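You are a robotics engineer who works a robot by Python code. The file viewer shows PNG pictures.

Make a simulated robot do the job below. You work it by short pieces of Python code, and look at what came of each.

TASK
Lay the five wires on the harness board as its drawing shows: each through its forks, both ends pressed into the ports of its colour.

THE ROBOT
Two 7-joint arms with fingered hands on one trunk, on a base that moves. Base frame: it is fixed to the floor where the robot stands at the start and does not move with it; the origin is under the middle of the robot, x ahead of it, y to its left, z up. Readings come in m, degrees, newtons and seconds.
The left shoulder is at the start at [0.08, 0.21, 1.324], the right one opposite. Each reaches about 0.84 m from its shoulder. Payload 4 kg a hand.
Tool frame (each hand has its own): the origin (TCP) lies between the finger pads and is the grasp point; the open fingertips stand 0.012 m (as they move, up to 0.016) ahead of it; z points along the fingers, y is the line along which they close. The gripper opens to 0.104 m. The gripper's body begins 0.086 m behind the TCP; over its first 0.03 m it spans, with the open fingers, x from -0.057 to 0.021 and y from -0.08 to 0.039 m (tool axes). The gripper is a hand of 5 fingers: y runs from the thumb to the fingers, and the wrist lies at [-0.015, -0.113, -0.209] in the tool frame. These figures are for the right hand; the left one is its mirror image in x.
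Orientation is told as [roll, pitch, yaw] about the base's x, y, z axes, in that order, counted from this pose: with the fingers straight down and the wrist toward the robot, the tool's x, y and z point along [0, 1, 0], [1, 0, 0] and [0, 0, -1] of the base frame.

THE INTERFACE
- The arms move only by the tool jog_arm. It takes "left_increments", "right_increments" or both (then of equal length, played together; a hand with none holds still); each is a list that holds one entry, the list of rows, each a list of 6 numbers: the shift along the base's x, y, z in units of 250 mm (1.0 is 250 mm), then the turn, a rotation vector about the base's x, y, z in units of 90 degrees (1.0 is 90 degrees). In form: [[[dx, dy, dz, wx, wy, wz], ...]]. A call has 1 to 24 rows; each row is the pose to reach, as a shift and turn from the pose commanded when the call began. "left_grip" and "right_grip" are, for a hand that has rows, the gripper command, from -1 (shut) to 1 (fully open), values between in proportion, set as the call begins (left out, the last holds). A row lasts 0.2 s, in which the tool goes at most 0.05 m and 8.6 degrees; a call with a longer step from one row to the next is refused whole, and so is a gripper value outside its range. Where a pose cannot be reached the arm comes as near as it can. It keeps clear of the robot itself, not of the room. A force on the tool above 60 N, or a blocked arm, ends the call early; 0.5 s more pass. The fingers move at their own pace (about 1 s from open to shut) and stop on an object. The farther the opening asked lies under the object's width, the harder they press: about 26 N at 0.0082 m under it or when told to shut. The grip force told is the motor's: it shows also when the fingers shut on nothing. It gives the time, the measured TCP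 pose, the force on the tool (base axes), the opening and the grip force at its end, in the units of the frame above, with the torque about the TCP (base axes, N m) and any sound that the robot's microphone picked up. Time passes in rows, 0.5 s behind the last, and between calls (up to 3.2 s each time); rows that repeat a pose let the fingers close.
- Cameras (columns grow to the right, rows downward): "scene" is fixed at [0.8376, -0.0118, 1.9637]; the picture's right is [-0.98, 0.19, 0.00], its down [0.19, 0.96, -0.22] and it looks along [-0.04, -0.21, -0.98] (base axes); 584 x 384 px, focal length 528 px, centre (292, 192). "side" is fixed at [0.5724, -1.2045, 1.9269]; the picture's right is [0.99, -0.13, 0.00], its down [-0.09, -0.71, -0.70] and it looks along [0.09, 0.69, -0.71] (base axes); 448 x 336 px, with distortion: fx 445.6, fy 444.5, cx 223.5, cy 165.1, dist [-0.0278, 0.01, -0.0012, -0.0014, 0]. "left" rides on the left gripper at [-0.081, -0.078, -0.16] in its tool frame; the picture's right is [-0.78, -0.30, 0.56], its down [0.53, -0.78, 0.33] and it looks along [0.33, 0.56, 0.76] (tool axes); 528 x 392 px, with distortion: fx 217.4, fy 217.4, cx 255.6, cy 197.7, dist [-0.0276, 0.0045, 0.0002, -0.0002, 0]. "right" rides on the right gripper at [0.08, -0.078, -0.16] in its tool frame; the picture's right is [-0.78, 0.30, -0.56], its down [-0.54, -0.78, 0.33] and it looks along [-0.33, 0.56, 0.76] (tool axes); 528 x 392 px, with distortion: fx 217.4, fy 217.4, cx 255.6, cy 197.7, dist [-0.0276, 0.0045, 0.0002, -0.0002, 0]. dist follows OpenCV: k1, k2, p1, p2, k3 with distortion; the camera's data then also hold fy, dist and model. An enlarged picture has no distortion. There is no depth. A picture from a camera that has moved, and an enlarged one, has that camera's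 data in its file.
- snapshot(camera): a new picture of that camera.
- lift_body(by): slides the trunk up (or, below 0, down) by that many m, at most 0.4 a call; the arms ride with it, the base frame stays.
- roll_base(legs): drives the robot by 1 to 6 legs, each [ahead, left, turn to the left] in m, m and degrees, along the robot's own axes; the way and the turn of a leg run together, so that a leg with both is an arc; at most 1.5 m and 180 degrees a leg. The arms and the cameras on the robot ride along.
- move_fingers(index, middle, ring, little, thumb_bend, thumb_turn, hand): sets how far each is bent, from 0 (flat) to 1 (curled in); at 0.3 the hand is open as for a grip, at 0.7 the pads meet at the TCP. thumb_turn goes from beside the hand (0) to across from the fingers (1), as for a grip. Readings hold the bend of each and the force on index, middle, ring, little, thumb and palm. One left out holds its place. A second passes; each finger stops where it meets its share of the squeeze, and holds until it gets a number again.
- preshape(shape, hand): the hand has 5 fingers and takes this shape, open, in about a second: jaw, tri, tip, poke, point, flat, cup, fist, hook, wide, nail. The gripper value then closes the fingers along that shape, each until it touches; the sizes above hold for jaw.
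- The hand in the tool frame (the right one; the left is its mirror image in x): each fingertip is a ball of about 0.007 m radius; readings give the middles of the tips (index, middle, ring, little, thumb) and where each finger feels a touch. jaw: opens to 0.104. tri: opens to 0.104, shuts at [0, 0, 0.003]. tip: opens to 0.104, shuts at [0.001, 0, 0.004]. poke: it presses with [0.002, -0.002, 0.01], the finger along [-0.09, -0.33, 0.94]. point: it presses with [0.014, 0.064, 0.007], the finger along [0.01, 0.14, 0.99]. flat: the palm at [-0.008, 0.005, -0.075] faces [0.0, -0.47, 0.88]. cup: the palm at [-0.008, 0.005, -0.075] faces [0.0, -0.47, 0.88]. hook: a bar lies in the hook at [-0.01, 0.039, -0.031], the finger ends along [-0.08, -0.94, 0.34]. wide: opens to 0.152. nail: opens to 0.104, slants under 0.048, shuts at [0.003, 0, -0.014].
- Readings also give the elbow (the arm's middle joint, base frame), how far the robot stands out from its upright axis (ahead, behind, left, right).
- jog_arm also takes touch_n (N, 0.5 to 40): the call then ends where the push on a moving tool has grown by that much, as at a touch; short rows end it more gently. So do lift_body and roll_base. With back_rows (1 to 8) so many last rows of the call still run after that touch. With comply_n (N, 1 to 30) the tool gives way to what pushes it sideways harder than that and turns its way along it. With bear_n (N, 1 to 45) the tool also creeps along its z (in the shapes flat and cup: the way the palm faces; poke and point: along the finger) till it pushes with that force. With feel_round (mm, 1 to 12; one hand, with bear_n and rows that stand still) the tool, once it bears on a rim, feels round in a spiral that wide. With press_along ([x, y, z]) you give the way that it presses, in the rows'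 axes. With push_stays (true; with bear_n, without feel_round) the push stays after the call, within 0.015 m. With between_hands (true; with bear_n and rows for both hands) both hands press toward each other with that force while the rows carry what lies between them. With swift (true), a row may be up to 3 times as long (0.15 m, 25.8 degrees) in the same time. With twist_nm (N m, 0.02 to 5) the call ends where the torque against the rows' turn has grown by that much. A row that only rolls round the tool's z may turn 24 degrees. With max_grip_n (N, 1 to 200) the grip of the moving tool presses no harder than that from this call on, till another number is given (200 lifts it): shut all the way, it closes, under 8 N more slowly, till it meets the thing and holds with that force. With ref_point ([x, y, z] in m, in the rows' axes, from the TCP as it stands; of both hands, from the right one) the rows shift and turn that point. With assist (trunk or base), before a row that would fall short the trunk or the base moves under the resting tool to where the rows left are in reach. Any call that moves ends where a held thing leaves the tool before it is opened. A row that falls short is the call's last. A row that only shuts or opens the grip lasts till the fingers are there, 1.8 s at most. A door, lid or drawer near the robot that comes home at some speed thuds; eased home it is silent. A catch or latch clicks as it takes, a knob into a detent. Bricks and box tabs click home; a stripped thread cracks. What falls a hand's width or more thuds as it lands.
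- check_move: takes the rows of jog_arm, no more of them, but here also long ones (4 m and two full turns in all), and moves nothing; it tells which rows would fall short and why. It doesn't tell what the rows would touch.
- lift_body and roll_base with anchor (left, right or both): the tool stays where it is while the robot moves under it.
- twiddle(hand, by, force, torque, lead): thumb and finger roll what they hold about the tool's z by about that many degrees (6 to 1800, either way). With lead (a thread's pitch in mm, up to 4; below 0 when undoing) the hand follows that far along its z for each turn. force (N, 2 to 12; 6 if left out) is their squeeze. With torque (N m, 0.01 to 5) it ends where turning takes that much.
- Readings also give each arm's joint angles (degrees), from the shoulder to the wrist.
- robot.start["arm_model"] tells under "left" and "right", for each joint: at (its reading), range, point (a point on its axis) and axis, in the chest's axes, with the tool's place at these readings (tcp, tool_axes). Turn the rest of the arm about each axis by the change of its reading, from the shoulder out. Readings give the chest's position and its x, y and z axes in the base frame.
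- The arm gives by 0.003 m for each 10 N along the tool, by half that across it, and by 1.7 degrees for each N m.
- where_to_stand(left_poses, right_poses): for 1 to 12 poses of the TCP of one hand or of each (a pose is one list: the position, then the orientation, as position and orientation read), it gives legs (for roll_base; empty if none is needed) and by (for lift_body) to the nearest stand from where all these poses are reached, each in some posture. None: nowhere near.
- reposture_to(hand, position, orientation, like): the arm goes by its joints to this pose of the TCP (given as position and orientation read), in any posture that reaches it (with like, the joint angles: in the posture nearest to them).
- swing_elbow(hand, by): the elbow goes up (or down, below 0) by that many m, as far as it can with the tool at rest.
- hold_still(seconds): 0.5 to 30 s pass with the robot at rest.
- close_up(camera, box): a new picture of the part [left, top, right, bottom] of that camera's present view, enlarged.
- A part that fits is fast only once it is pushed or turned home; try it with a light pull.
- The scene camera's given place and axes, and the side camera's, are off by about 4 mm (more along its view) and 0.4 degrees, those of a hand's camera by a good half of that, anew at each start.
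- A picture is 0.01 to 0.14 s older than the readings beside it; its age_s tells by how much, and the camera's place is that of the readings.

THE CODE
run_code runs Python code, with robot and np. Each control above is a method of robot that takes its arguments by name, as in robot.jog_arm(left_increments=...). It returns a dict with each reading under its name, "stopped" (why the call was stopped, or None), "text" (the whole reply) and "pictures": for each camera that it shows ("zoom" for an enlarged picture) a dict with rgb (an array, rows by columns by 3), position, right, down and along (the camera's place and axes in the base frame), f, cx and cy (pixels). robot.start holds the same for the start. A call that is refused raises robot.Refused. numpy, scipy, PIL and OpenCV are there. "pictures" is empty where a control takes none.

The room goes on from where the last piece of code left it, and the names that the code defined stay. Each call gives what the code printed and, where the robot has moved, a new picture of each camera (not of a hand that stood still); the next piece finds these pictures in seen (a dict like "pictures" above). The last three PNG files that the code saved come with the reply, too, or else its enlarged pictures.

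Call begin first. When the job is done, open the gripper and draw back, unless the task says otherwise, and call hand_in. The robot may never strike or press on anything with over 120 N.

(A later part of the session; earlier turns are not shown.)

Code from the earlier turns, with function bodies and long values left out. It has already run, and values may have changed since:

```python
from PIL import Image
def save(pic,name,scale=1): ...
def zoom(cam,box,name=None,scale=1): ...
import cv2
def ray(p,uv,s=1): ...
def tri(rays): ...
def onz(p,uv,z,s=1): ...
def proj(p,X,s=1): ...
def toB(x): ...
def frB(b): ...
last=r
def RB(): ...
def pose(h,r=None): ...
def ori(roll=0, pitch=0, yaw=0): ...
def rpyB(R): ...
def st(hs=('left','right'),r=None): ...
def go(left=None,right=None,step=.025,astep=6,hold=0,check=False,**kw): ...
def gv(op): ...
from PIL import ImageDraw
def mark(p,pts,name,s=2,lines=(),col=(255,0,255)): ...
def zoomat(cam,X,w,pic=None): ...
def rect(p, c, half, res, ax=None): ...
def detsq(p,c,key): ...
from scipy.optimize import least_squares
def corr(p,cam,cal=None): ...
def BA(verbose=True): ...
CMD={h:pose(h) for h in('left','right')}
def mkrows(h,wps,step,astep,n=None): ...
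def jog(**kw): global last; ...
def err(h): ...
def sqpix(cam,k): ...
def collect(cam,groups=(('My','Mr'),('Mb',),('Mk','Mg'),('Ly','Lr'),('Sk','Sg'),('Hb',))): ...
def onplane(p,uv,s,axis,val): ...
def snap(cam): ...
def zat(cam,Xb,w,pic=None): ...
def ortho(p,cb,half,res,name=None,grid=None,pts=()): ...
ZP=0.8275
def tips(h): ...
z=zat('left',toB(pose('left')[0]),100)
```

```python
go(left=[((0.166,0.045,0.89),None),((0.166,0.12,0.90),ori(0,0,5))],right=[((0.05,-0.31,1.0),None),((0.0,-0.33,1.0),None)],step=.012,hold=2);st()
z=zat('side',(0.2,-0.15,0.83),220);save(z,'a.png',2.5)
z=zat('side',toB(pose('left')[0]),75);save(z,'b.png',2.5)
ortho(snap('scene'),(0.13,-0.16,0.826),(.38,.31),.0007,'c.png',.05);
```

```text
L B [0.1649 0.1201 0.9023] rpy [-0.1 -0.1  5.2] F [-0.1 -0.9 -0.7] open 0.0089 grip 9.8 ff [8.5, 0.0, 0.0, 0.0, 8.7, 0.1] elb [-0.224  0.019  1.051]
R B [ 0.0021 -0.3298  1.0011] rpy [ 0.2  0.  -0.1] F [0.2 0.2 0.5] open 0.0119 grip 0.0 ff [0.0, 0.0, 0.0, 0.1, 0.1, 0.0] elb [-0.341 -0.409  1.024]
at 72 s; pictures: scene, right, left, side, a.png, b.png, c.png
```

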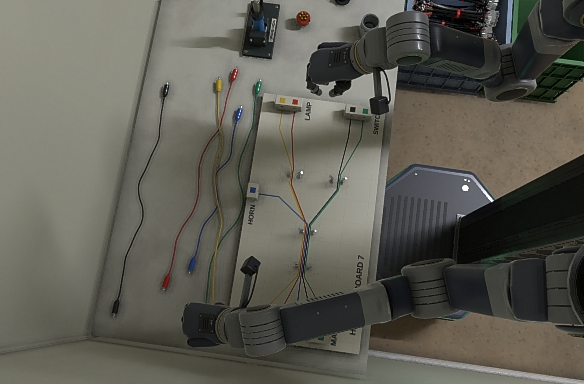

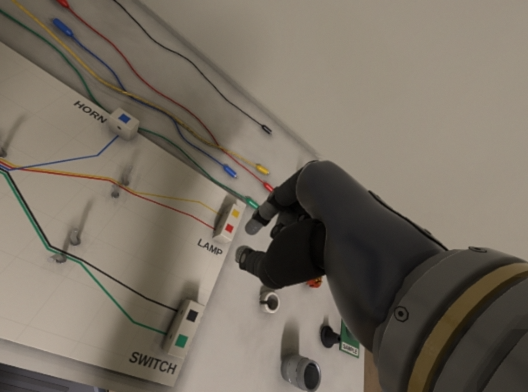

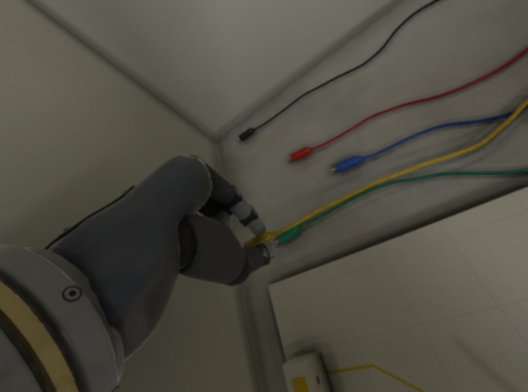

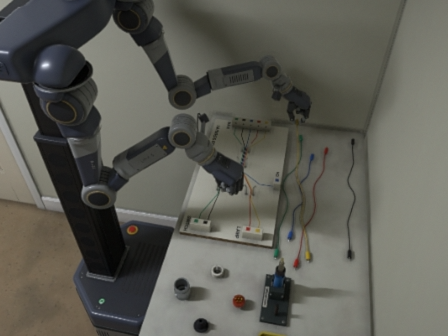

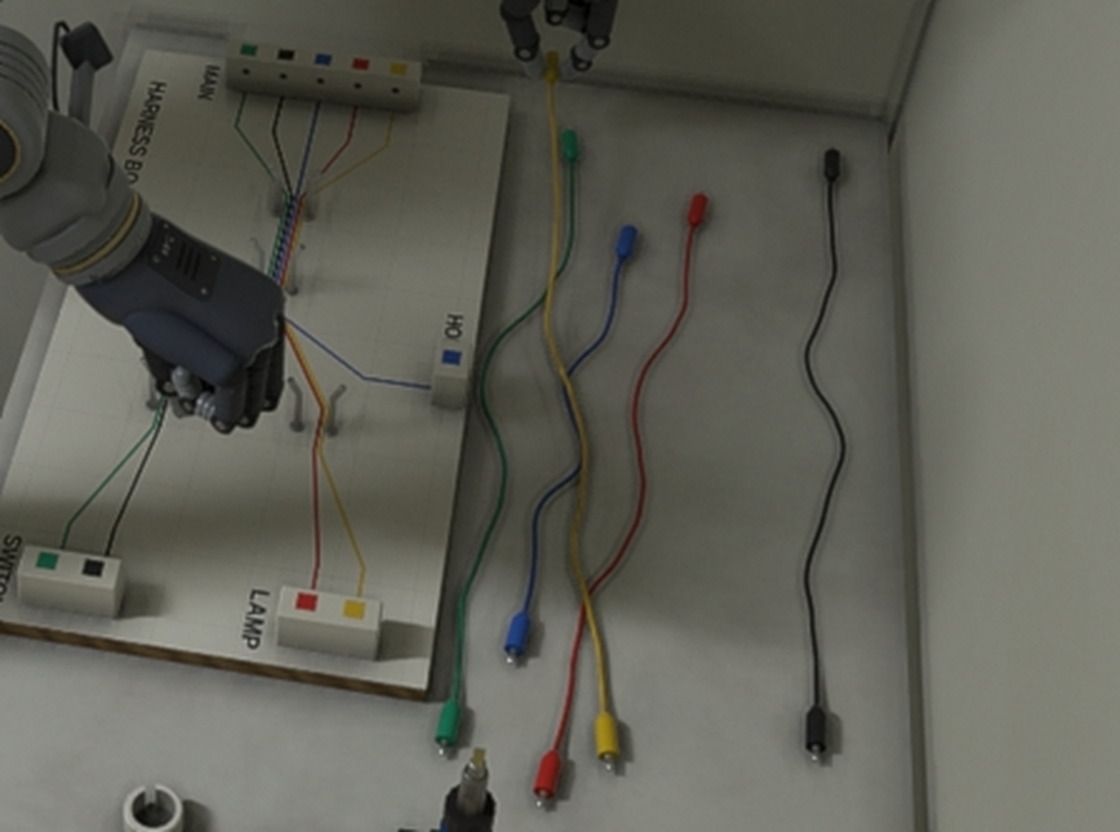

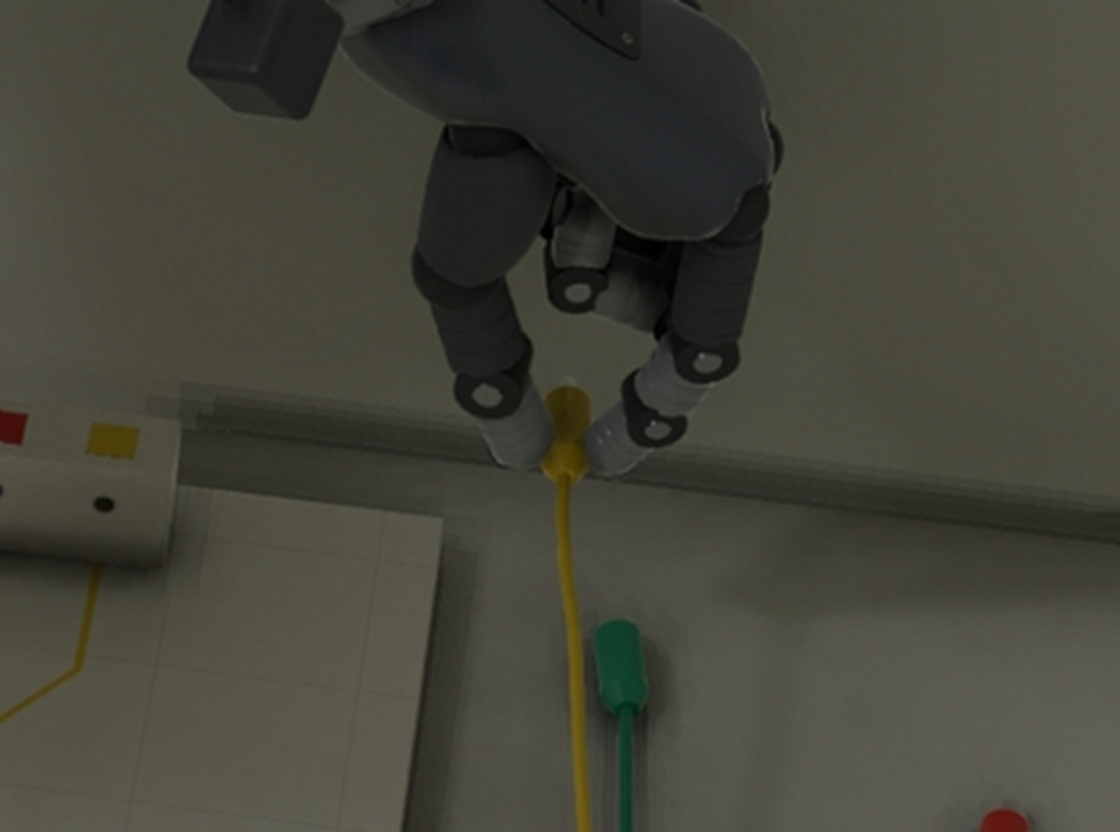

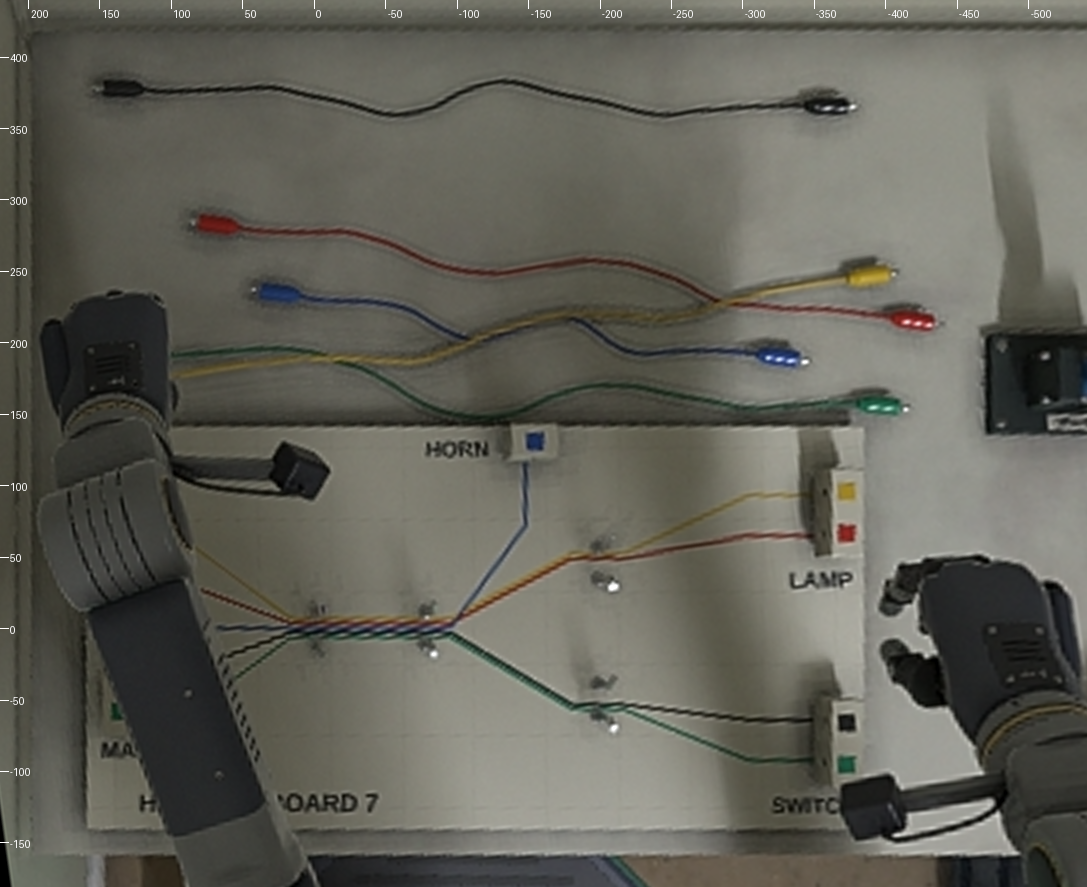

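```python
from scipy import ndimage as ndi
def axisB(yaw,pitch):  # degrees; yaw 0 => +v
    y,p=np.radians(yaw),np.radians(pitch);return np.array([-np.sin(y)*np.cos(p),np.cos(y)*np.cos(p),np.sin(p)])
ang=np.linspace(0,2*np.pi,48,endpoint=False)
def circ(F,a,s,r):
    e1=np.cross(a,[0,0,1.]);e1/=np.linalg.norm(e1);e2=np.cross(a,e1)
    return F+s*a+r*(np.cos(ang)[:,None]*e1+np.sin(ang)[:,None]*e2)
BODY=[(0,.006),(-.022,.006),(-.028,.0026)];PIN=.009
def sil(p,F,a,n=120,prof=BODY):
    q=proj(p,frB(np.vstack([circ(F,a,s,r) for s,r in prof])))
    h=q[cv2.convexHull(q.astype(np.float32),returnPoints=False)[:,0]]
    i=np.argmin(np.linalg.norm(h-proj(p,frB(F-a*.06))[0],axis=1));h=np.roll(h,-i,0)
    h=np.vstack([h,h[:1]]);L=np.r_[0,np.cumsum(np.linalg.norm(np.diff(h,axis=0),axis=1))]
    t=np.linspace(0,L[-1],n,endpoint=False)
    return np.stack([np.interp(t,L,h[:,0]),np.interp(t,L,h[:,1])],1)
def cscore(rgb,c):
    f=cv2.GaussianBlur(np.asarray(rgb).astype(np.float32),(0,0),.8);R_,G_,B_=f[...,0],f[...,1],f[...,2];S=f.sum(2)+20
    if c=='y': return ((R_+G_)/2-B_)/S-.22
    if c=='r': return (R_-G_)/S-.2
    if c=='g': return (G_-R_)/S-.14
    if c=='b': return (B_-R_)/S-.12
def sdf(p,c):
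    m=cscore(p['rgb'],c);m=cv2.resize(m,None,fx=2,fy=2,interpolation=cv2.INTER_LINEAR)>0
    m=ndi.binary_fill_holes(m)
    return cv2.GaussianBlur(((ndi.distance_transform_edt(~m)-ndi.distance_transform_edt(m))/2).astype(np.float32),(0,0),1)
def fitplug(pics,c,F0,yaw0,pitch0=0,prior=None,name=None):
    D=[sdf(p,c) for p in pics]
    def unpack(x): return x[:3]/1000,axisB(x[3],x[4])
    def raw(x):
        F,a=unpack(x);out=[]
        for p,d in zip(pics,D):
            q=(sil(p,F,a)+.5)*2-.5;mm=((frB(F)-p['position'])@p['along'])/p['f']*1000
            out.append(ndi.map_coordinates(d,[q[:,1],q[:,0]],order=1,mode='nearest')*mm)
        return np.concatenate(out)
    x=np.r_[np.array(F0)*1000,yaw0,pitch0]
    for sc in(1.5,.7,.35,.2):
        def res(x):
            e=raw(x);e=np.sign(e)*np.sqrt(np.log1p((e/sc)**2))*sc/.3*.5
            return np.r_[e,prior(*unpack(x))] if prior else e
        x=least_squares(res,x,diff_step=None,x_scale=[1,1,1,3,3],jac='3-point').x if False else least_squares(lambda y:res(x+y-100),np.full(5,100.),diff_step=1e-3).x+x-100
    e=raw(x);F,a=unpack(x)
    if name: showplug(pics,F,a,name)
    return F,x[3],x[4],round(float((abs(e)<.3).mean()),2)
def showplug(pics,F,a,name,extra=(),size=520,mmw=.06):
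    ims=[]
    for p in pics:
        c=proj(p,frB(F-a*.008))[0];w=mmw*p['f']/((frB(F)-p['position'])@p['along']);s=size/w
        M=np.array([[s,0,size/2-s*c[0]],[0,s,size/2-s*c[1]]])
        g=np.asarray(p['rgb']).astype(np.uint8);g=cv2.warpAffine(g,M,(size,size),flags=cv2.INTER_CUBIC)
        g=(255*(g/255.)**.7).astype(np.uint8)
        T=lambda q:q*s+M[:,2]
        im=Image.fromarray(g);d=ImageDraw.Draw(im)
        for u,v in T(sil(p,F,a,60)): d.ellipse([u-1,v-1,u+1,v+1],fill=(255,0,255))
        for u,v in T(sil(p,F,a,24,[(0,.002),(.007,.002),(.0084,.0014),(.009,.0002)])): d.ellipse([u-1,v-1,u+1,v+1],fill=(0,255,255))
        for X in extra:
            u,v=T(proj(p,frB(X))[0]);d.line([u-5,v,u+5,v],fill=(255,255,0));d.line([u,v-5,u,v+5],fill=(255,255,0))
        ims.append(np.array(im))
    Image.fromarray(np.hstack(ims)).save(name)
ontable=lambda F,a:np.array([(F[2]-ZP)/.0001,a[2]/.005])
zs=[zat('scene',(0.248,-0.39,ZP),98),zat('side',(0.248,-0.39,ZP),75)]
print(fitplug(zs[:1],'y',(0.249,-0.401,ZP),187,0,ontable,'a.png'))
def inhand(h):
    p,R=pose(h);t=np.array(last[h+'_fingertips']);m=(t[0]+t[4])/2;m[2]=.0045
    return toB(p+R@m),RB().T@R
g,Rb=inhand('left');print(g)
zs=[zat('left',g,90),zat('side',g,75)]
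for sel in ([0],[0,1]):
    F,y,pt,q=fitplug([zs[i] for i in sel],'y',g+Rb[:,0]*.0175,5,0,lambda F,a:np.cross(g-F,a)/.001)
    print(F,y,pt,q,'tool',Rb.T@(F-toB(pose('left')[0])))
showplug(zs,F,axisB(y,pt),'b.png')
```

```text
(array([ 0.2478, -0.3986,  0.8275]), np.float64(189.4234010696003), np.float64(-0.03554382051808602), 0.47)
[0.1646 0.1199 0.8978]
[0.2161 0.1809 0.7836] -39.737561322908476 -55.01073132763277 0.11 tool [0.0561 0.0562 0.1187]
[0.1647 0.136  0.8937] -2.675789512196559 -9.046765695256141 0.2 tool [0.0159 0.0012 0.0086]
at 72 s; pictures: a.png, b.png
```

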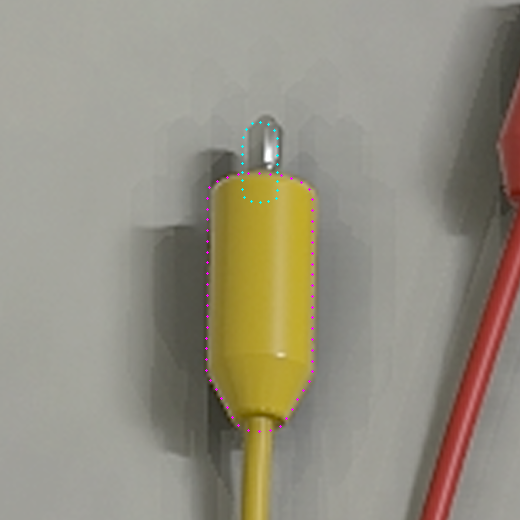

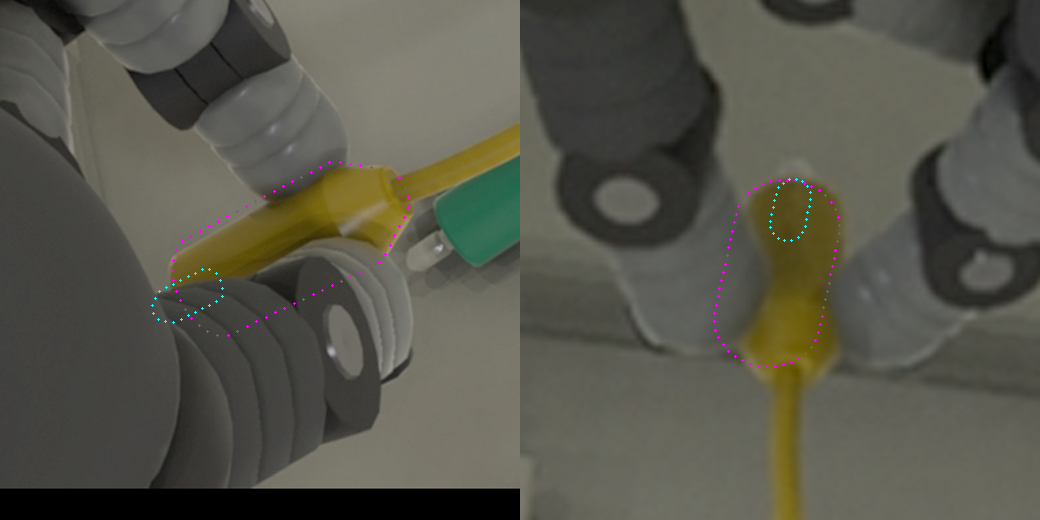

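```python
PIN=.0095
def edgepts(p,c,F,a,band=.0025,tol=None):
    # colour edge points found along the normals of the present silhouette
    f=cv2.GaussianBlur(np.asarray(p['rgb']).astype(np.float32),(0,0),.7);R_,G_,B_=f[...,0],f[...,1],f[...,2];S=f.sum(2)+20
    sc={'y':((R_+G_)/2-B_)/S,'r':(R_-G_)/S,'g':(G_-R_)/S,'b':(B_-R_)/S,'k':-np.log(S)/4}[c]
    q=sil(p,F,a,140);t=np.roll(q,-1,0)-np.roll(q,1,0);t/=np.linalg.norm(t,axis=1)[:,None];n=np.stack([t[:,1],-t[:,0]],1)
    if ((q-q.mean(0))*n).sum()<0:n=-n
    pxm=p['f']/((frB(F)-p['position'])@p['along']);ss=np.arange(-band*pxm,band*pxm,.25);out=[]
    for qi,ni in zip(q,n):
        X=qi+ss[:,None]*ni;v=ndi.map_coordinates(sc,[X[:,1],X[:,0]],order=1,mode='nearest')
        g=v[:-12]-v[12:];k=np.argmax(g)
        if g[k]>(.07 if c!='k' else .05) and 0<k<len(g)-1:
            w=np.clip(g[max(0,k-8):k+9]-g[k]*.5,0,None);kk=(w*np.arange(max(0,k-8),max(0,k-8)+len(w))).sum()/w.sum()
            out.append(qi+(ss[0]+(kk+6)*.25)*ni)
    return np.array(out)
def sdist(pts,q):
    A=q;Bq=np.roll(q,-1,0);d=Bq-A;L2=(d*d).sum(1)+1e-12
    t=np.clip(((pts[:,None]-A)*d).sum(2)/L2,0,1);e=pts[:,None]-(A+t[...,None]*d);D=np.linalg.norm(e,axis=2)
    cr=d[:,0]*(pts[:,None,1]-A[:,1])-d[:,1]*(pts[:,None,0]-A[:,0]);ins=(cr>=0).all(1)|(cr<=0).all(1)
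    return np.where(ins,-1,1)*D.min(1)
def hull(p,F,a):
    q=proj(p,frB(np.vstack([circ(F,a,s,r) for s,r in BODY])));return q[cv2.convexHull(q.astype(np.float32),returnPoints=False)[:,0]]
def fitplug(pics,c,F0,yaw0,pitch0=0,prior=None,name=None,band=.003,shift=.0007,extra=()):
    n=len(pics);x=np.r_[np.array(F0)*1000,yaw0,pitch0,np.zeros(2*(n-1))]
    def un(x): return x[:3]/1000,axisB(x[3],x[4])
    def shp(x):
        out=[pics[0]]
        for i,p in enumerate(pics[1:]):
            q=dict(p);q['position']=p['position']+(x[5+2*i]*p['right']+x[6+2*i]*p['down'])/1000;out.append(q)
        return out
    for sc,bd in((.8,band),(.4,band*.7),(.2,.0015),(.15,.0012)):
        F,a=un(x);E=[edgepts(p,c,F,a,max(bd,.0012 if p['f']<1500 else .002)) for p in shp(x)]
        def raw(x):
            F,a=un(x);return np.concatenate([sdist(e,hull(p,F,a))*((frB(F)-p['position'])@p['along'])/p['f']*1000 for p,e in zip(shp(x),E) if len(e)])
        def res(x):
            e=raw(x);r=np.where(e>0,np.sqrt(np.log1p((e/sc/1.5)**2))*1.5,e/sc/np.sqrt(1+(e/sc)**2))*.7
            return np.r_[r,x[5:]/1000/shift,prior(*un(x)) if prior else []]
        x=least_squares(lambda y:res(x+y-100),np.full(len(x),100.),diff_step=2e-4,max_nfev=40).x+x-100
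    e=raw(x);F,a=un(x)
    if name: showplug(shp(x),F,a,name,extra=extra)
    return F,round(x[3],1),round(x[4],1),int((abs(e)<.25).sum()),x[5:].round(2)
def gripprior(g,sp=4):
    return lambda F,a:np.r_[np.cross(g-F,a)/.001,np.degrees(a[2])/sp]
for sel in ([0],[0,1]):
    F,y,pt,q,sh=fitplug([zs[i] for i in sel],'y',g+Rb[:,0]*.0175,5,0,gripprior(g),'b.png' if len(sel)>1 else 'a.png')
    print(F,y,pt,q,sh,'tool',Rb.T@(F-toB(pose('left')[0])))
zt=[zat('scene',(0.248,-0.39,ZP),98),zat('side',(0.248,-0.39,ZP),75)]
print(fitplug(zt,'y',(0.249,-0.40,ZP),187,0,ontable,'c.png'))
```

```text
[0.1627 0.1362 0.895 ] 2.5 -4.1 54 [] tool [ 0.0163 -0.0008  0.0073]
[0.1633 0.1372 0.8937] 2.8 -2.8 101 [-1.37 -0.2 ] tool [ 0.0171 -0.0001  0.0086]
(array([ 0.2476, -0.3988,  0.8275]), np.float64(188.5), np.float64(0.1), 144, array([-0.07, -1.16]))
at 72 s; pictures: a.png, b.png, c.png
```

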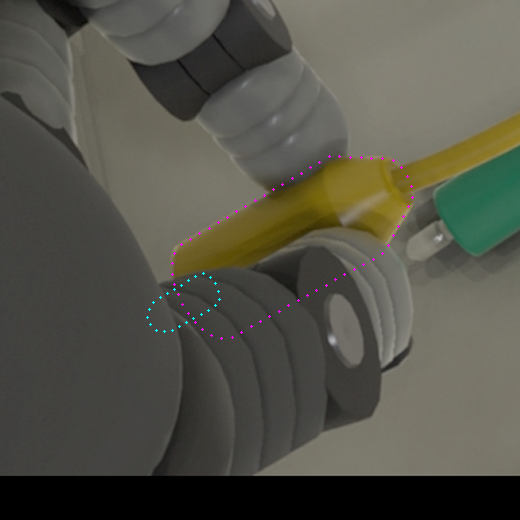

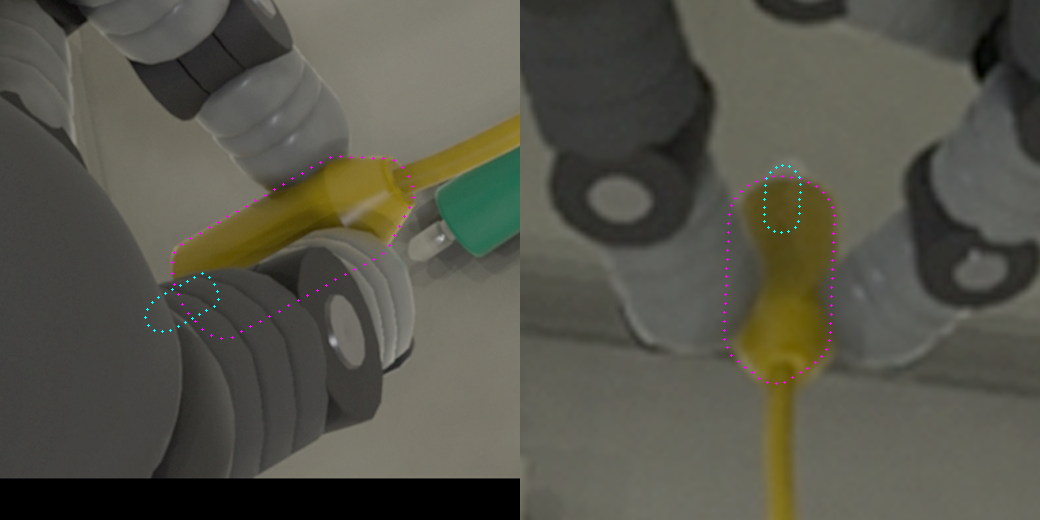

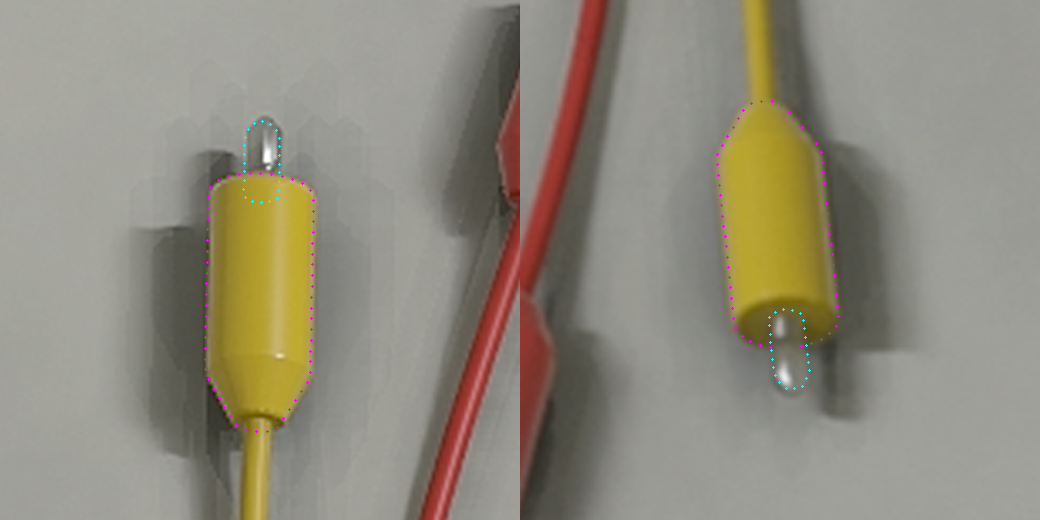

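```python
ZP=0.8268
def showplug(pics,F,a,name,extra=(),size=440,mmw=.06):
    ims=[]
    for p in pics:
        c=proj(p,frB(F-a*.008))[0];w=mmw*p['f']/((frB(F)-p['position'])@p['along']);s=size/w
        M=np.array([[s,0,size/2-s*c[0]],[0,s,size/2-s*c[1]]])
        g=np.asarray(p['rgb']).astype(np.uint8);g=cv2.warpAffine(g,M,(size,size),flags=cv2.INTER_CUBIC)
        g=(255*(g/255.)**.7).astype(np.uint8)
        T=lambda q:q*s+M[:,2]
        im=Image.fromarray(g);d=ImageDraw.Draw(im)
        for u,v in T(sil(p,F,a,50)): d.ellipse([u-1,v-1,u+1,v+1],fill=(255,0,255))
        for u,v in T(sil(p,F,a,20,[(0,.002),(.0078,.002),(.0092,.0014),(.0098,.0002)])): d.ellipse([u-1,v-1,u+1,v+1],fill=(0,255,255))
        for X in extra:
            u,v=T(proj(p,frB(X))[0]);d.line([u-5,v,u+5,v],fill=(255,255,0));d.line([u,v-5,u,v+5],fill=(255,255,0))
        ims.append(np.array(im))
    Image.fromarray(np.hstack(ims)).save(name)
PIN=.0098
def hyaw(h,yaw): return (yaw-(180 if h=='right' else 0)+180)%360-180
def mv(h,w,**kw): return go(**{h:w},**kw)
def hover(h,c,F,yaw,d=.013,z=.855,op=.019,via=0.93,name='a.png'):
    a=axisB(yaw,0);g=np.array(F)-a*d;R=ori(0,0,hyaw(h,yaw))
    mv(h,[((g[0],g[1],via),R)],**{h+'_grip':gv(op)})
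    mv(h,[((g[0],g[1],z),R)],step=.015,hold=2);st([h])
    zz=zat(h,g,90);out=fitplug([zz],c,F,yaw,0,ontable,name);print(out);return out
o=hover('right','y',(0.2476,-0.399,ZP),188.5,via=0.96)
```

```text
R B [ 0.2472 -0.3873  0.8563] rpy [ 0.2 -0.1  8.4] F [0.7 0.  0.4] open 0.0186 grip 0.0 ff [0.0, 0.0, 0.0, 0.0, 0.0, 0.0] elb [-0.167 -0.418  1.091]
(array([ 0.248 , -0.3992,  0.8268]), np.float64(187.5), np.float64(0.0), 74, array([], dtype=float64))
at 77 s; pictures: scene, right, side, a.png
```

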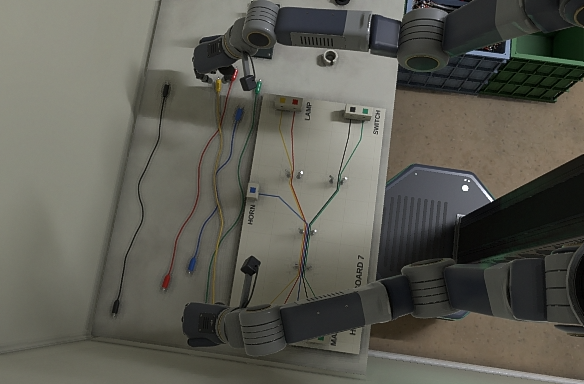

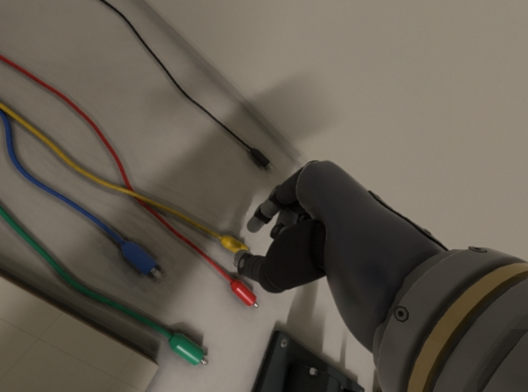

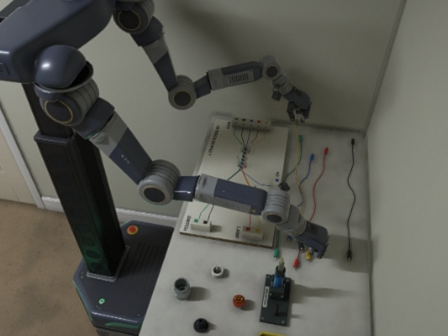

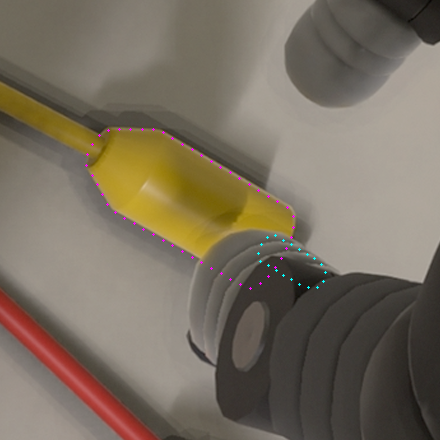

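```python
def cmdB(h): return toB(CMD[h][0])
def tcpB(h): return toB(pose(h)[0])
HELD={}
def held(h,c,F,yaw,pitch=0,cams=None,name='a.png',prior=None,**kw):
    g,Rb=inhand(h);g=g+Rb[:,2]*.001
    pics=[zat(cm,g,{'left':88,'right':88,'side':75,'scene':98}[cm]) for cm in (cams or [h])]
    F,y,pt,q,sh=fitplug(pics,c,F,yaw,pitch,prior or gripprior(g,3),name,**kw)
    Ft=Rb.T@(F-tcpB(h));at=Rb.T@axisB(y,pt);HELD[h]=(Ft,at)
    print('held',h,'F',F,'yaw',y,'pitch',pt,'n',q,sh,'tool F',(Ft*1000).round(1),'tip',((Ft+at*PIN)*1000).round(1))
    return F,y,pt
def grab(h,c,F,yaw,d=.013,force=15,name='a.png'):
    g=np.array(F)-axisB(yaw,0)*d;off=(cmdB(h)-tcpB(h))*.7;off[2]=0;t=g+off;R=ori(0,0,hyaw(h,yaw))
    mv(h,((t[0],t[1],.84),R),step=.008)
    mv(h,((t[0],t[1],.8285),R),step=.0015,touch_n=2.5);st([h])
    if tcpB(h)[2]>.8335: print('high touch');return
    c0=cmdB(h);mv(h,(c0-[0,0,.0004],None),**{h+'_grip':-1},max_grip_n=force,hold=4);st([h]);print(last[h+'_touch'] if h+'_touch' in last else None)
    return held(h,c,F,yaw,0,name=name,prior=ontable)
grab('right','y',o[0],188)
mv('right',(cmdB('right')+[0,0,.02],None),step=.007,hold=1);st(['right'])
def reheld(h,c,**kw):
    Ft,at=HELD[h];Rb=RB().T@pose(h)[1];a=Rb@at
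    return held(h,c,tcpB(h)+Rb@Ft,np.degrees(np.arctan2(-a[0],a[1]))%360,np.degrees(np.arcsin(a[2])),**kw)
reheld('right','y',cams=['right','scene'],name='b.png')
```

```text
STOPPED stopped in row 8 (right hand): the force on the tool changed by as much as was asked; the commanded pose now lies on the row's line, as far along as the tool got
resync right [ 0.2452 -0.3855  0.8285] [ 0.2468 -0.385   0.8316]
R B [ 0.2468 -0.385   0.8316] rpy [ 0.2 -0.2  7.9] F [-0.3  0.4  0.3] open 0.0187 grip 0.1 ff [0.3, 0.0, 0.1, 0.1, 0.0, 0.0] elb [-0.164 -0.413  1.09 ]
{'stopped': "stopped in row 8 (right hand): the force on the tool changed by as much as was asked; the commanded pose now lies on the row's line, as far along as the tool got"}
R B [ 0.2463 -0.3848  0.8326] rpy [ 0.2 -0.2  7.8] F [1.  0.4 1.9] open 0.0058 grip 15.2 ff [12.6, 0.0, 0.0, 0.1, 12.9, 0.0] elb [-0.162 -0.414  1.092]
[[0.0013, 0.0047, 0.0063], None, None, None, [-0.0004, -0.005, 0.0041]]
held right F [ 0.2474 -0.3982  0.8268] yaw 189.0 pitch 0.0 n 53 [] tool F [-13.4  -0.7   5.7] tip [-23.2  -0.5   5.7]
R B [ 0.2448 -0.3841  0.8513] rpy [ 0.2 -0.2  7.8] F [0.3 0.2 0.3] open 0.0054 grip 14.9 ff [11.6, 0.1, 0.0, 0.0, 12.4, 0.0] elb [-0.167 -0.413  1.088]
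held right F [ 0.2459 -0.3978  0.8444] yaw 191.0 pitch -0.5 n 110 [0.73 0.03] tool F [-13.7  -0.8   6.8] tip [-23.5  -0.2   6.9]
at 83 s; pictures: scene, right, side, a.png, b.png
```

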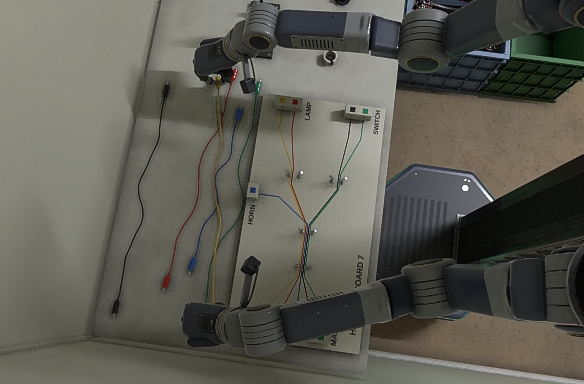

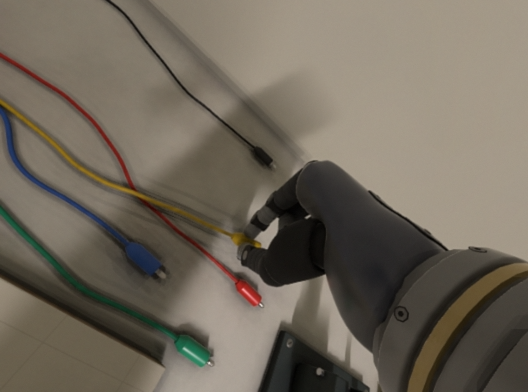

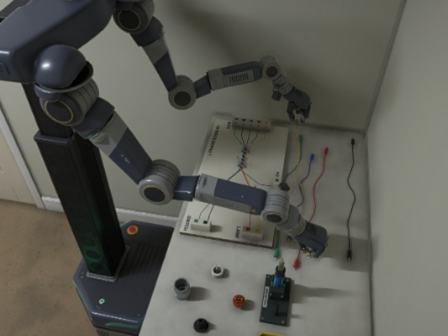

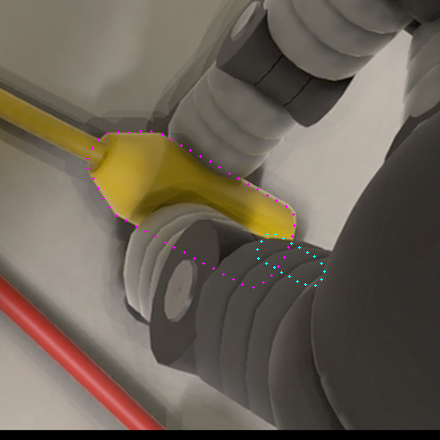

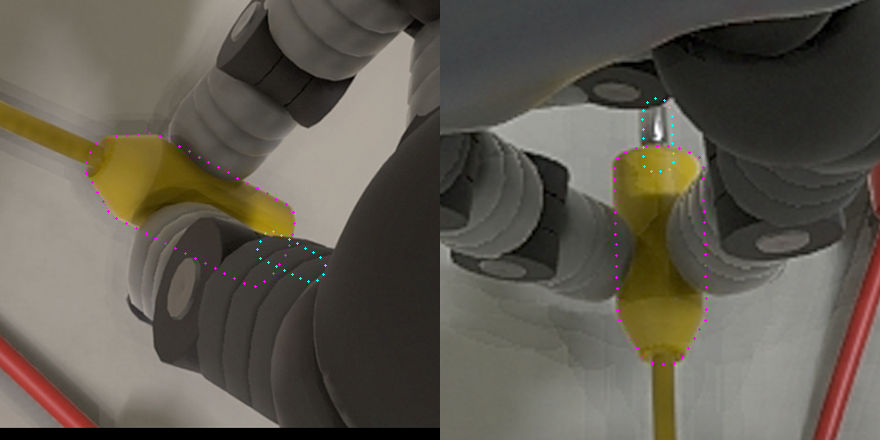

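```python
go(left=((0.166,0.11,0.99),ori()),right=((0.22,-0.38,0.99),ori()),step=.015,hold=1);st()
go(left=((0.0,0.11,0.99),ori()),right=((0.0,-0.385,0.99),ori()),step=.015,hold=4);st()
def views(zs=0.86):
    z=zat('scene',(0,-0.12,zs),330);save(z,'a.png',2)
    z=zat('side',(0,-0.12,zs),150);save(z,'b.png',2.5)
views()
```

```text
L B [0.1657 0.1109 0.9923] rpy [0.1 0.  0.4] F [ 0.1 -0.2 -0.2] open 0.009 grip 10.0 ff [7.0, 0.0, 0.0, 0.1, 7.3, 0.0] elb [-0.198  0.022  1.064]
R B [ 0.2196 -0.3801  0.9899] rpy [ 0.1  0.1 -0.1] F [-0.4  0.1  0.1] open 0.0051 grip 14.9 ff [11.7, 0.0, 0.1, 0.1, 11.9, 0.0] elb [-0.173 -0.405  1.083]
L B [-0.0012  0.1092  0.9934] rpy [0.1 0.  0.4] F [ 0.1  0.3 -0.3] open 0.0091 grip 10.1 ff [6.8, 0.1, 0.0, 0.1, 7.2, 0.1] elb [-0.332  0.012  1.023]
R B [-0.0011 -0.3855  0.9909] rpy [-0.   0.1  0. ] F [0.1 0.8 0.6] open 0.0051 grip 15.2 ff [11.8, 0.0, 0.1, 0.0, 11.8, 0.0] elb [-0.358 -0.411  1.021]
at 90 s; pictures: scene, right, left, side, a.png, b.png
```

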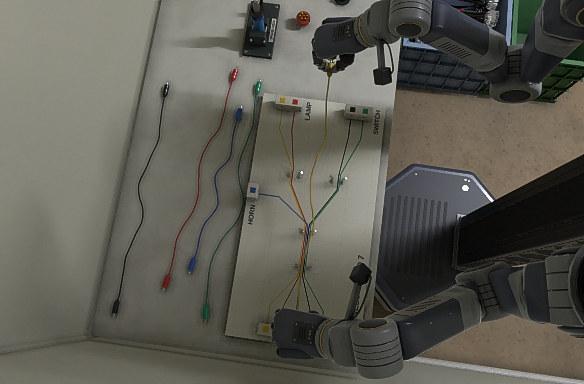

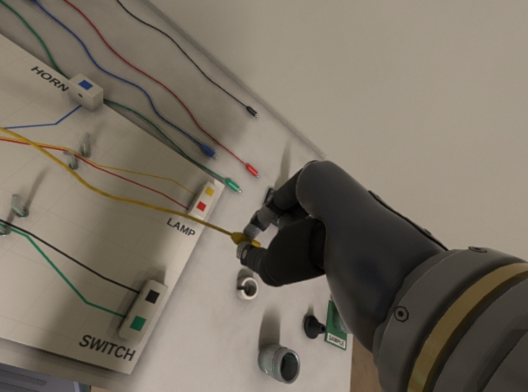

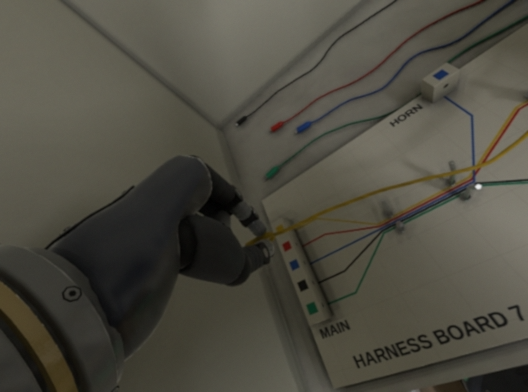

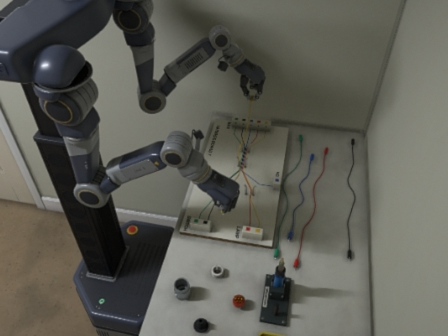

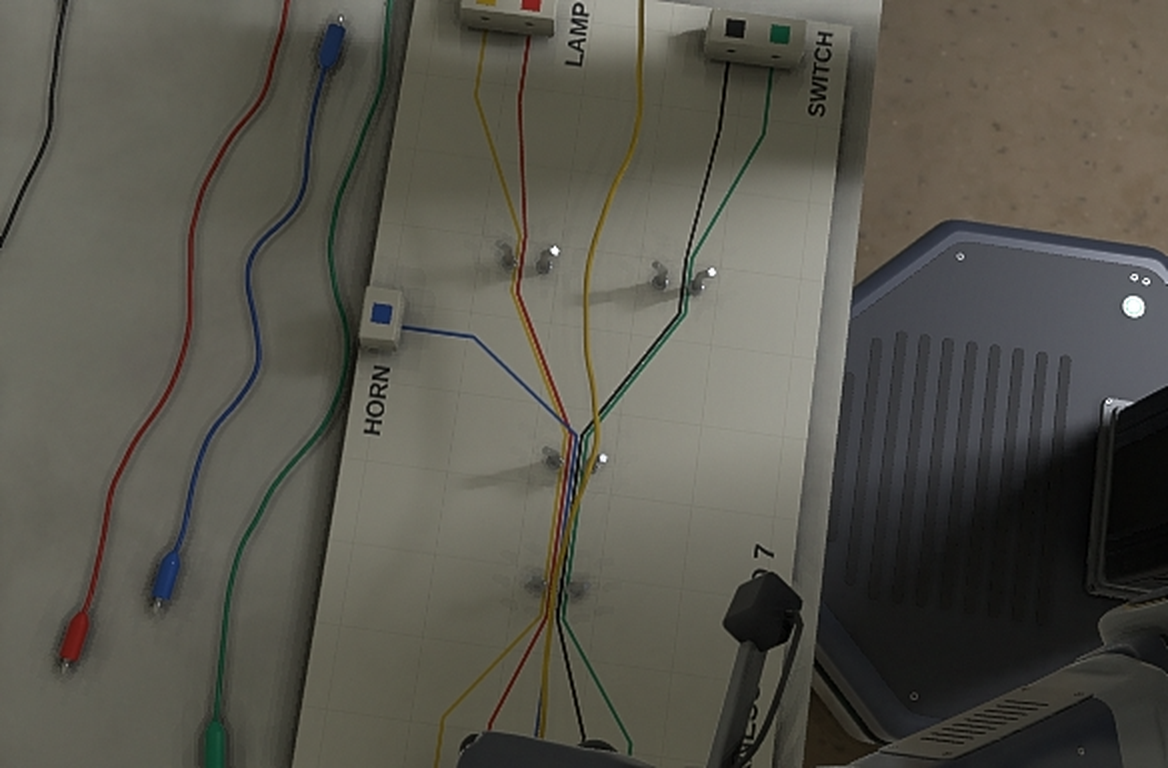

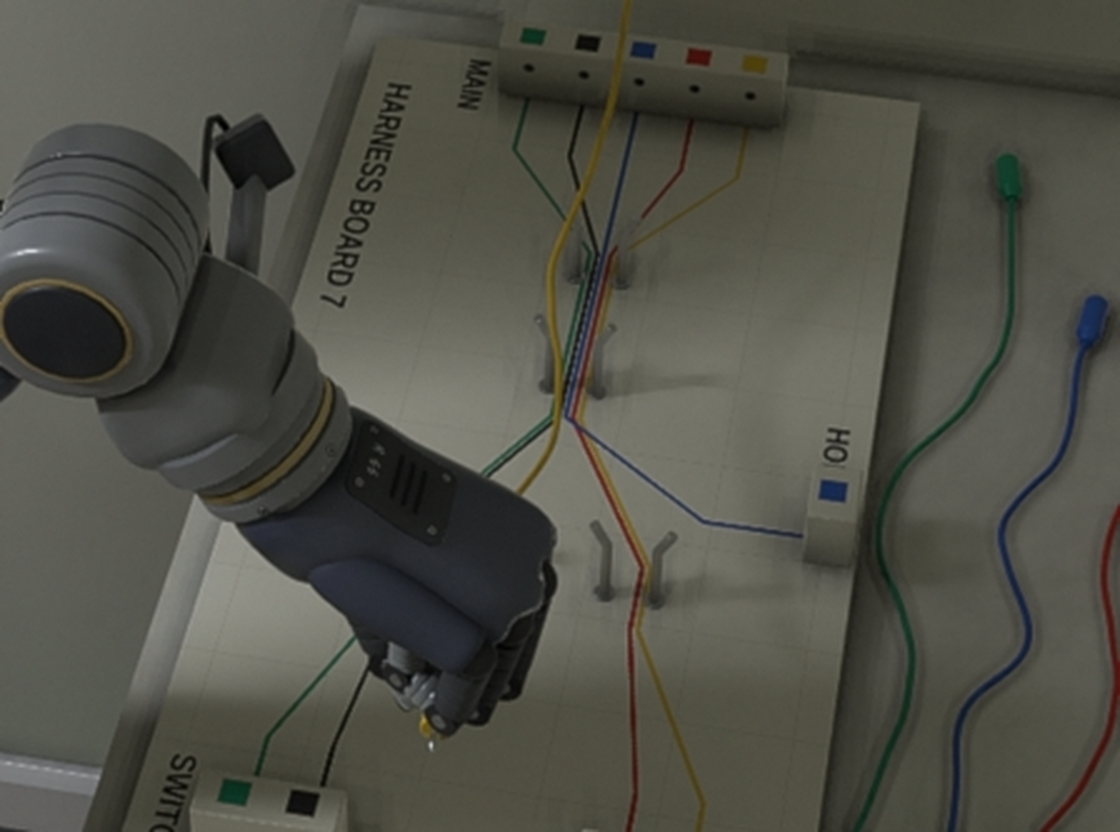

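```python
go(left=((0.004,0.088,0.93),None),right=((0.008,-0.405,0.96),None),step=.012,hold=2)
go(left=((0.004,0.088,0.87),None),right=((0.008,-0.405,0.94),None),step=.008,hold=2);st()
def views(zs=0.85):
    z=zat('scene',(0,-0.12,zs),330)
    a=np.array(ortho(z,(0.01,-0.12,zs),(.27,.125),.0005))
    z=zat('side',(0,-0.10,zs),110);b=np.array(Image.fromarray(z['rgb'].astype(np.uint8)).resize((720,540),Image.LANCZOS))
    Image.fromarray(a).save('a.png');Image.fromarray((255*(b/255.)**.75).astype(np.uint8)).save('b.png')
views()
```

```text
L B [0.0036 0.089  0.8726] rpy [0.1 0.  0.4] F [-0.  -0.2 -0.9] open 0.0091 grip 10.2 ff [6.7, 0.0, 0.1, 0.1, 7.2, 0.0] elb [-0.392  0.005  1.026]
R B [ 0.0066 -0.4053  0.939 ] rpy [0.1 0.2 0. ] F [-0.4 -0.3 -0.4] open 0.0048 grip 15.0 ff [11.3, 0.1, 0.0, 0.0, 11.9, 0.0] elb [-0.379 -0.403  1.024]
at 94 s; pictures: scene, right, left, side, a.png, b.png
```

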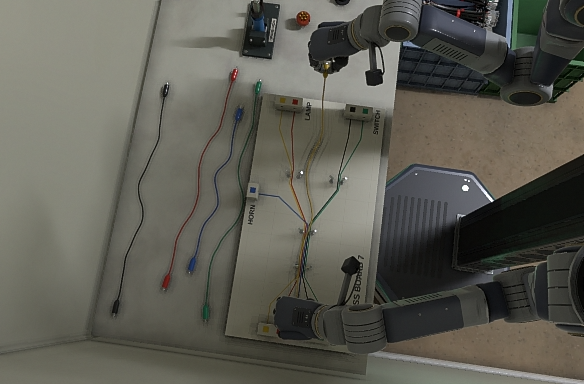

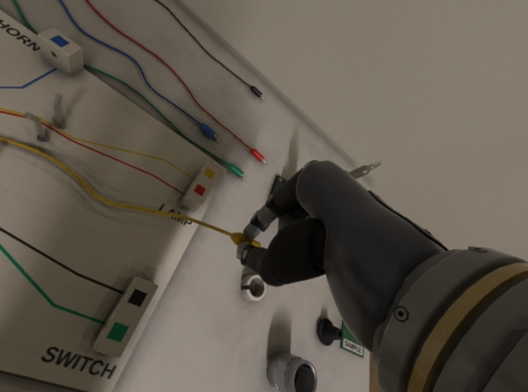

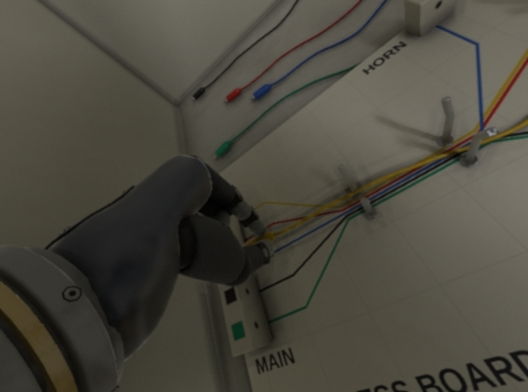

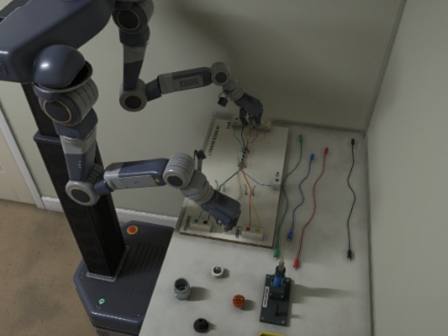

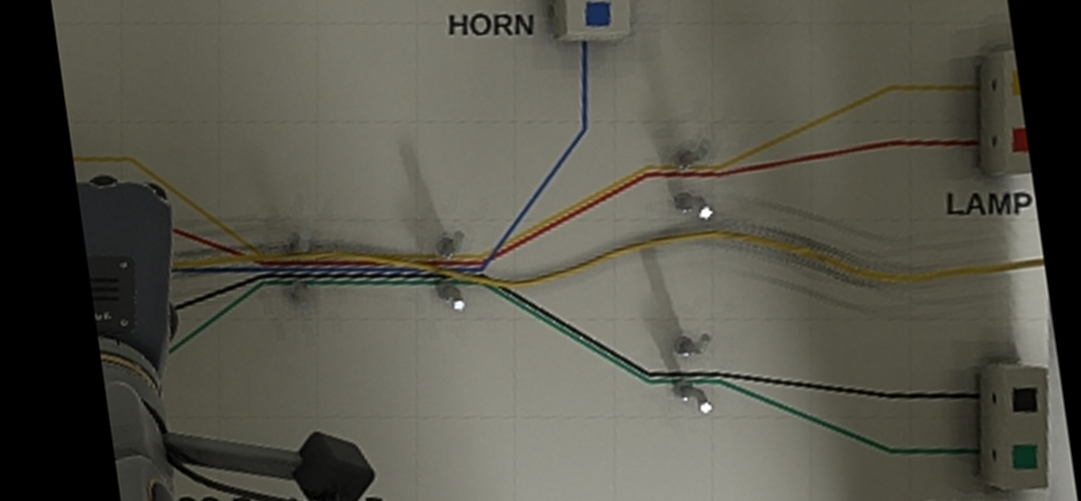

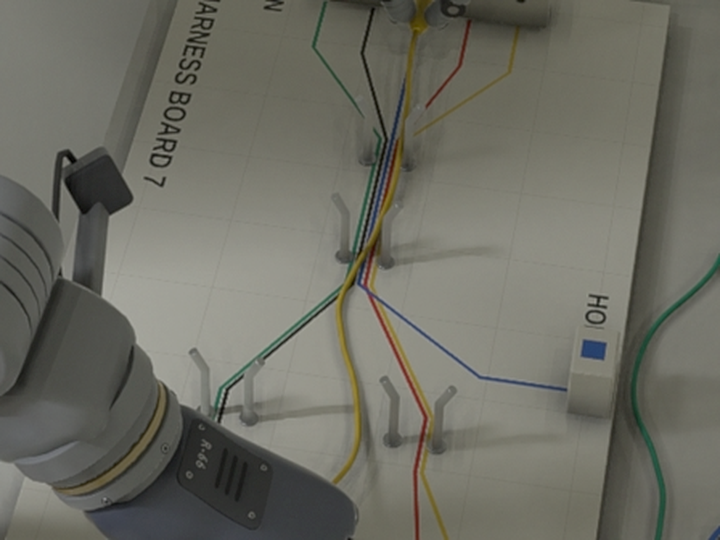

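```python
g,Rb=inhand('left');F,y,pt=held('left','y',g+Rb[:,0]*.017+[0,0,-.002],-2,-3,cams=['left','side'],name='c.png')
HOLE={'My':(.056,.125),'Mr':(.028,.125),'Mb':(0,.125),'Mk':(-.028,.125),'Mg':(-.056,.125),'Ly':(.092,-.345),'Lr':(.064,-.345),'Sk':(-.064,-.345),'Sg':(-.092,-.345),'Hb':(.116,-.145)}
HOLE={k:np.array([*v,.854]) for k,v in HOLE.items()}
HYAW={'M':0,'L':180,'S':180,'H':-90}
def tcp_for(h,tip,R):
    Ft,at=HELD[h];return np.array(tip)-RB().T@R@(Ft+at*PIN)
R=ori(0,0,0)
t=tcp_for('left',HOLE['My']-[0,.012,0],R);print(t)
go(left=(t,R),right=((0.008,-0.385,0.94),None),step=.008,hold=2);st()
z=zat('left',HOLE['My']-[.02,0,0],130);save(z,'a.png',2)
z=zat('side',HOLE['My'],75);save(z,'b.png',2)
```

```text
held left F [0.0032 0.1037 0.8673] yaw 0.1 pitch 0.9 n 31 [ 0.64 -0.19] tool F [14.8 -0.4  5.3] tip [24.6 -0.3  5.2]
[0.0563 0.0884 0.8592]
L B [0.0554 0.0881 0.8625] rpy [0.1 0.  0.4] F [ 0.4 -0.7 -0.1] open 0.0091 grip 10.2 ff [6.7, 0.0, 0.0, 0.0, 7.1, 0.0] elb [-0.34   0.008  1.024]
R B [ 0.0075 -0.386   0.9413] rpy [-0.   0.1  0. ] F [-0.1 -0.  -1.1] open 0.0048 grip 15.3 ff [11.2, 0.0, 0.0, 0.0, 11.8, 0.1] elb [-0.379 -0.407  1.024]
at 96 s; pictures: scene, right, left, side, c.png, a.png, b.png
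```

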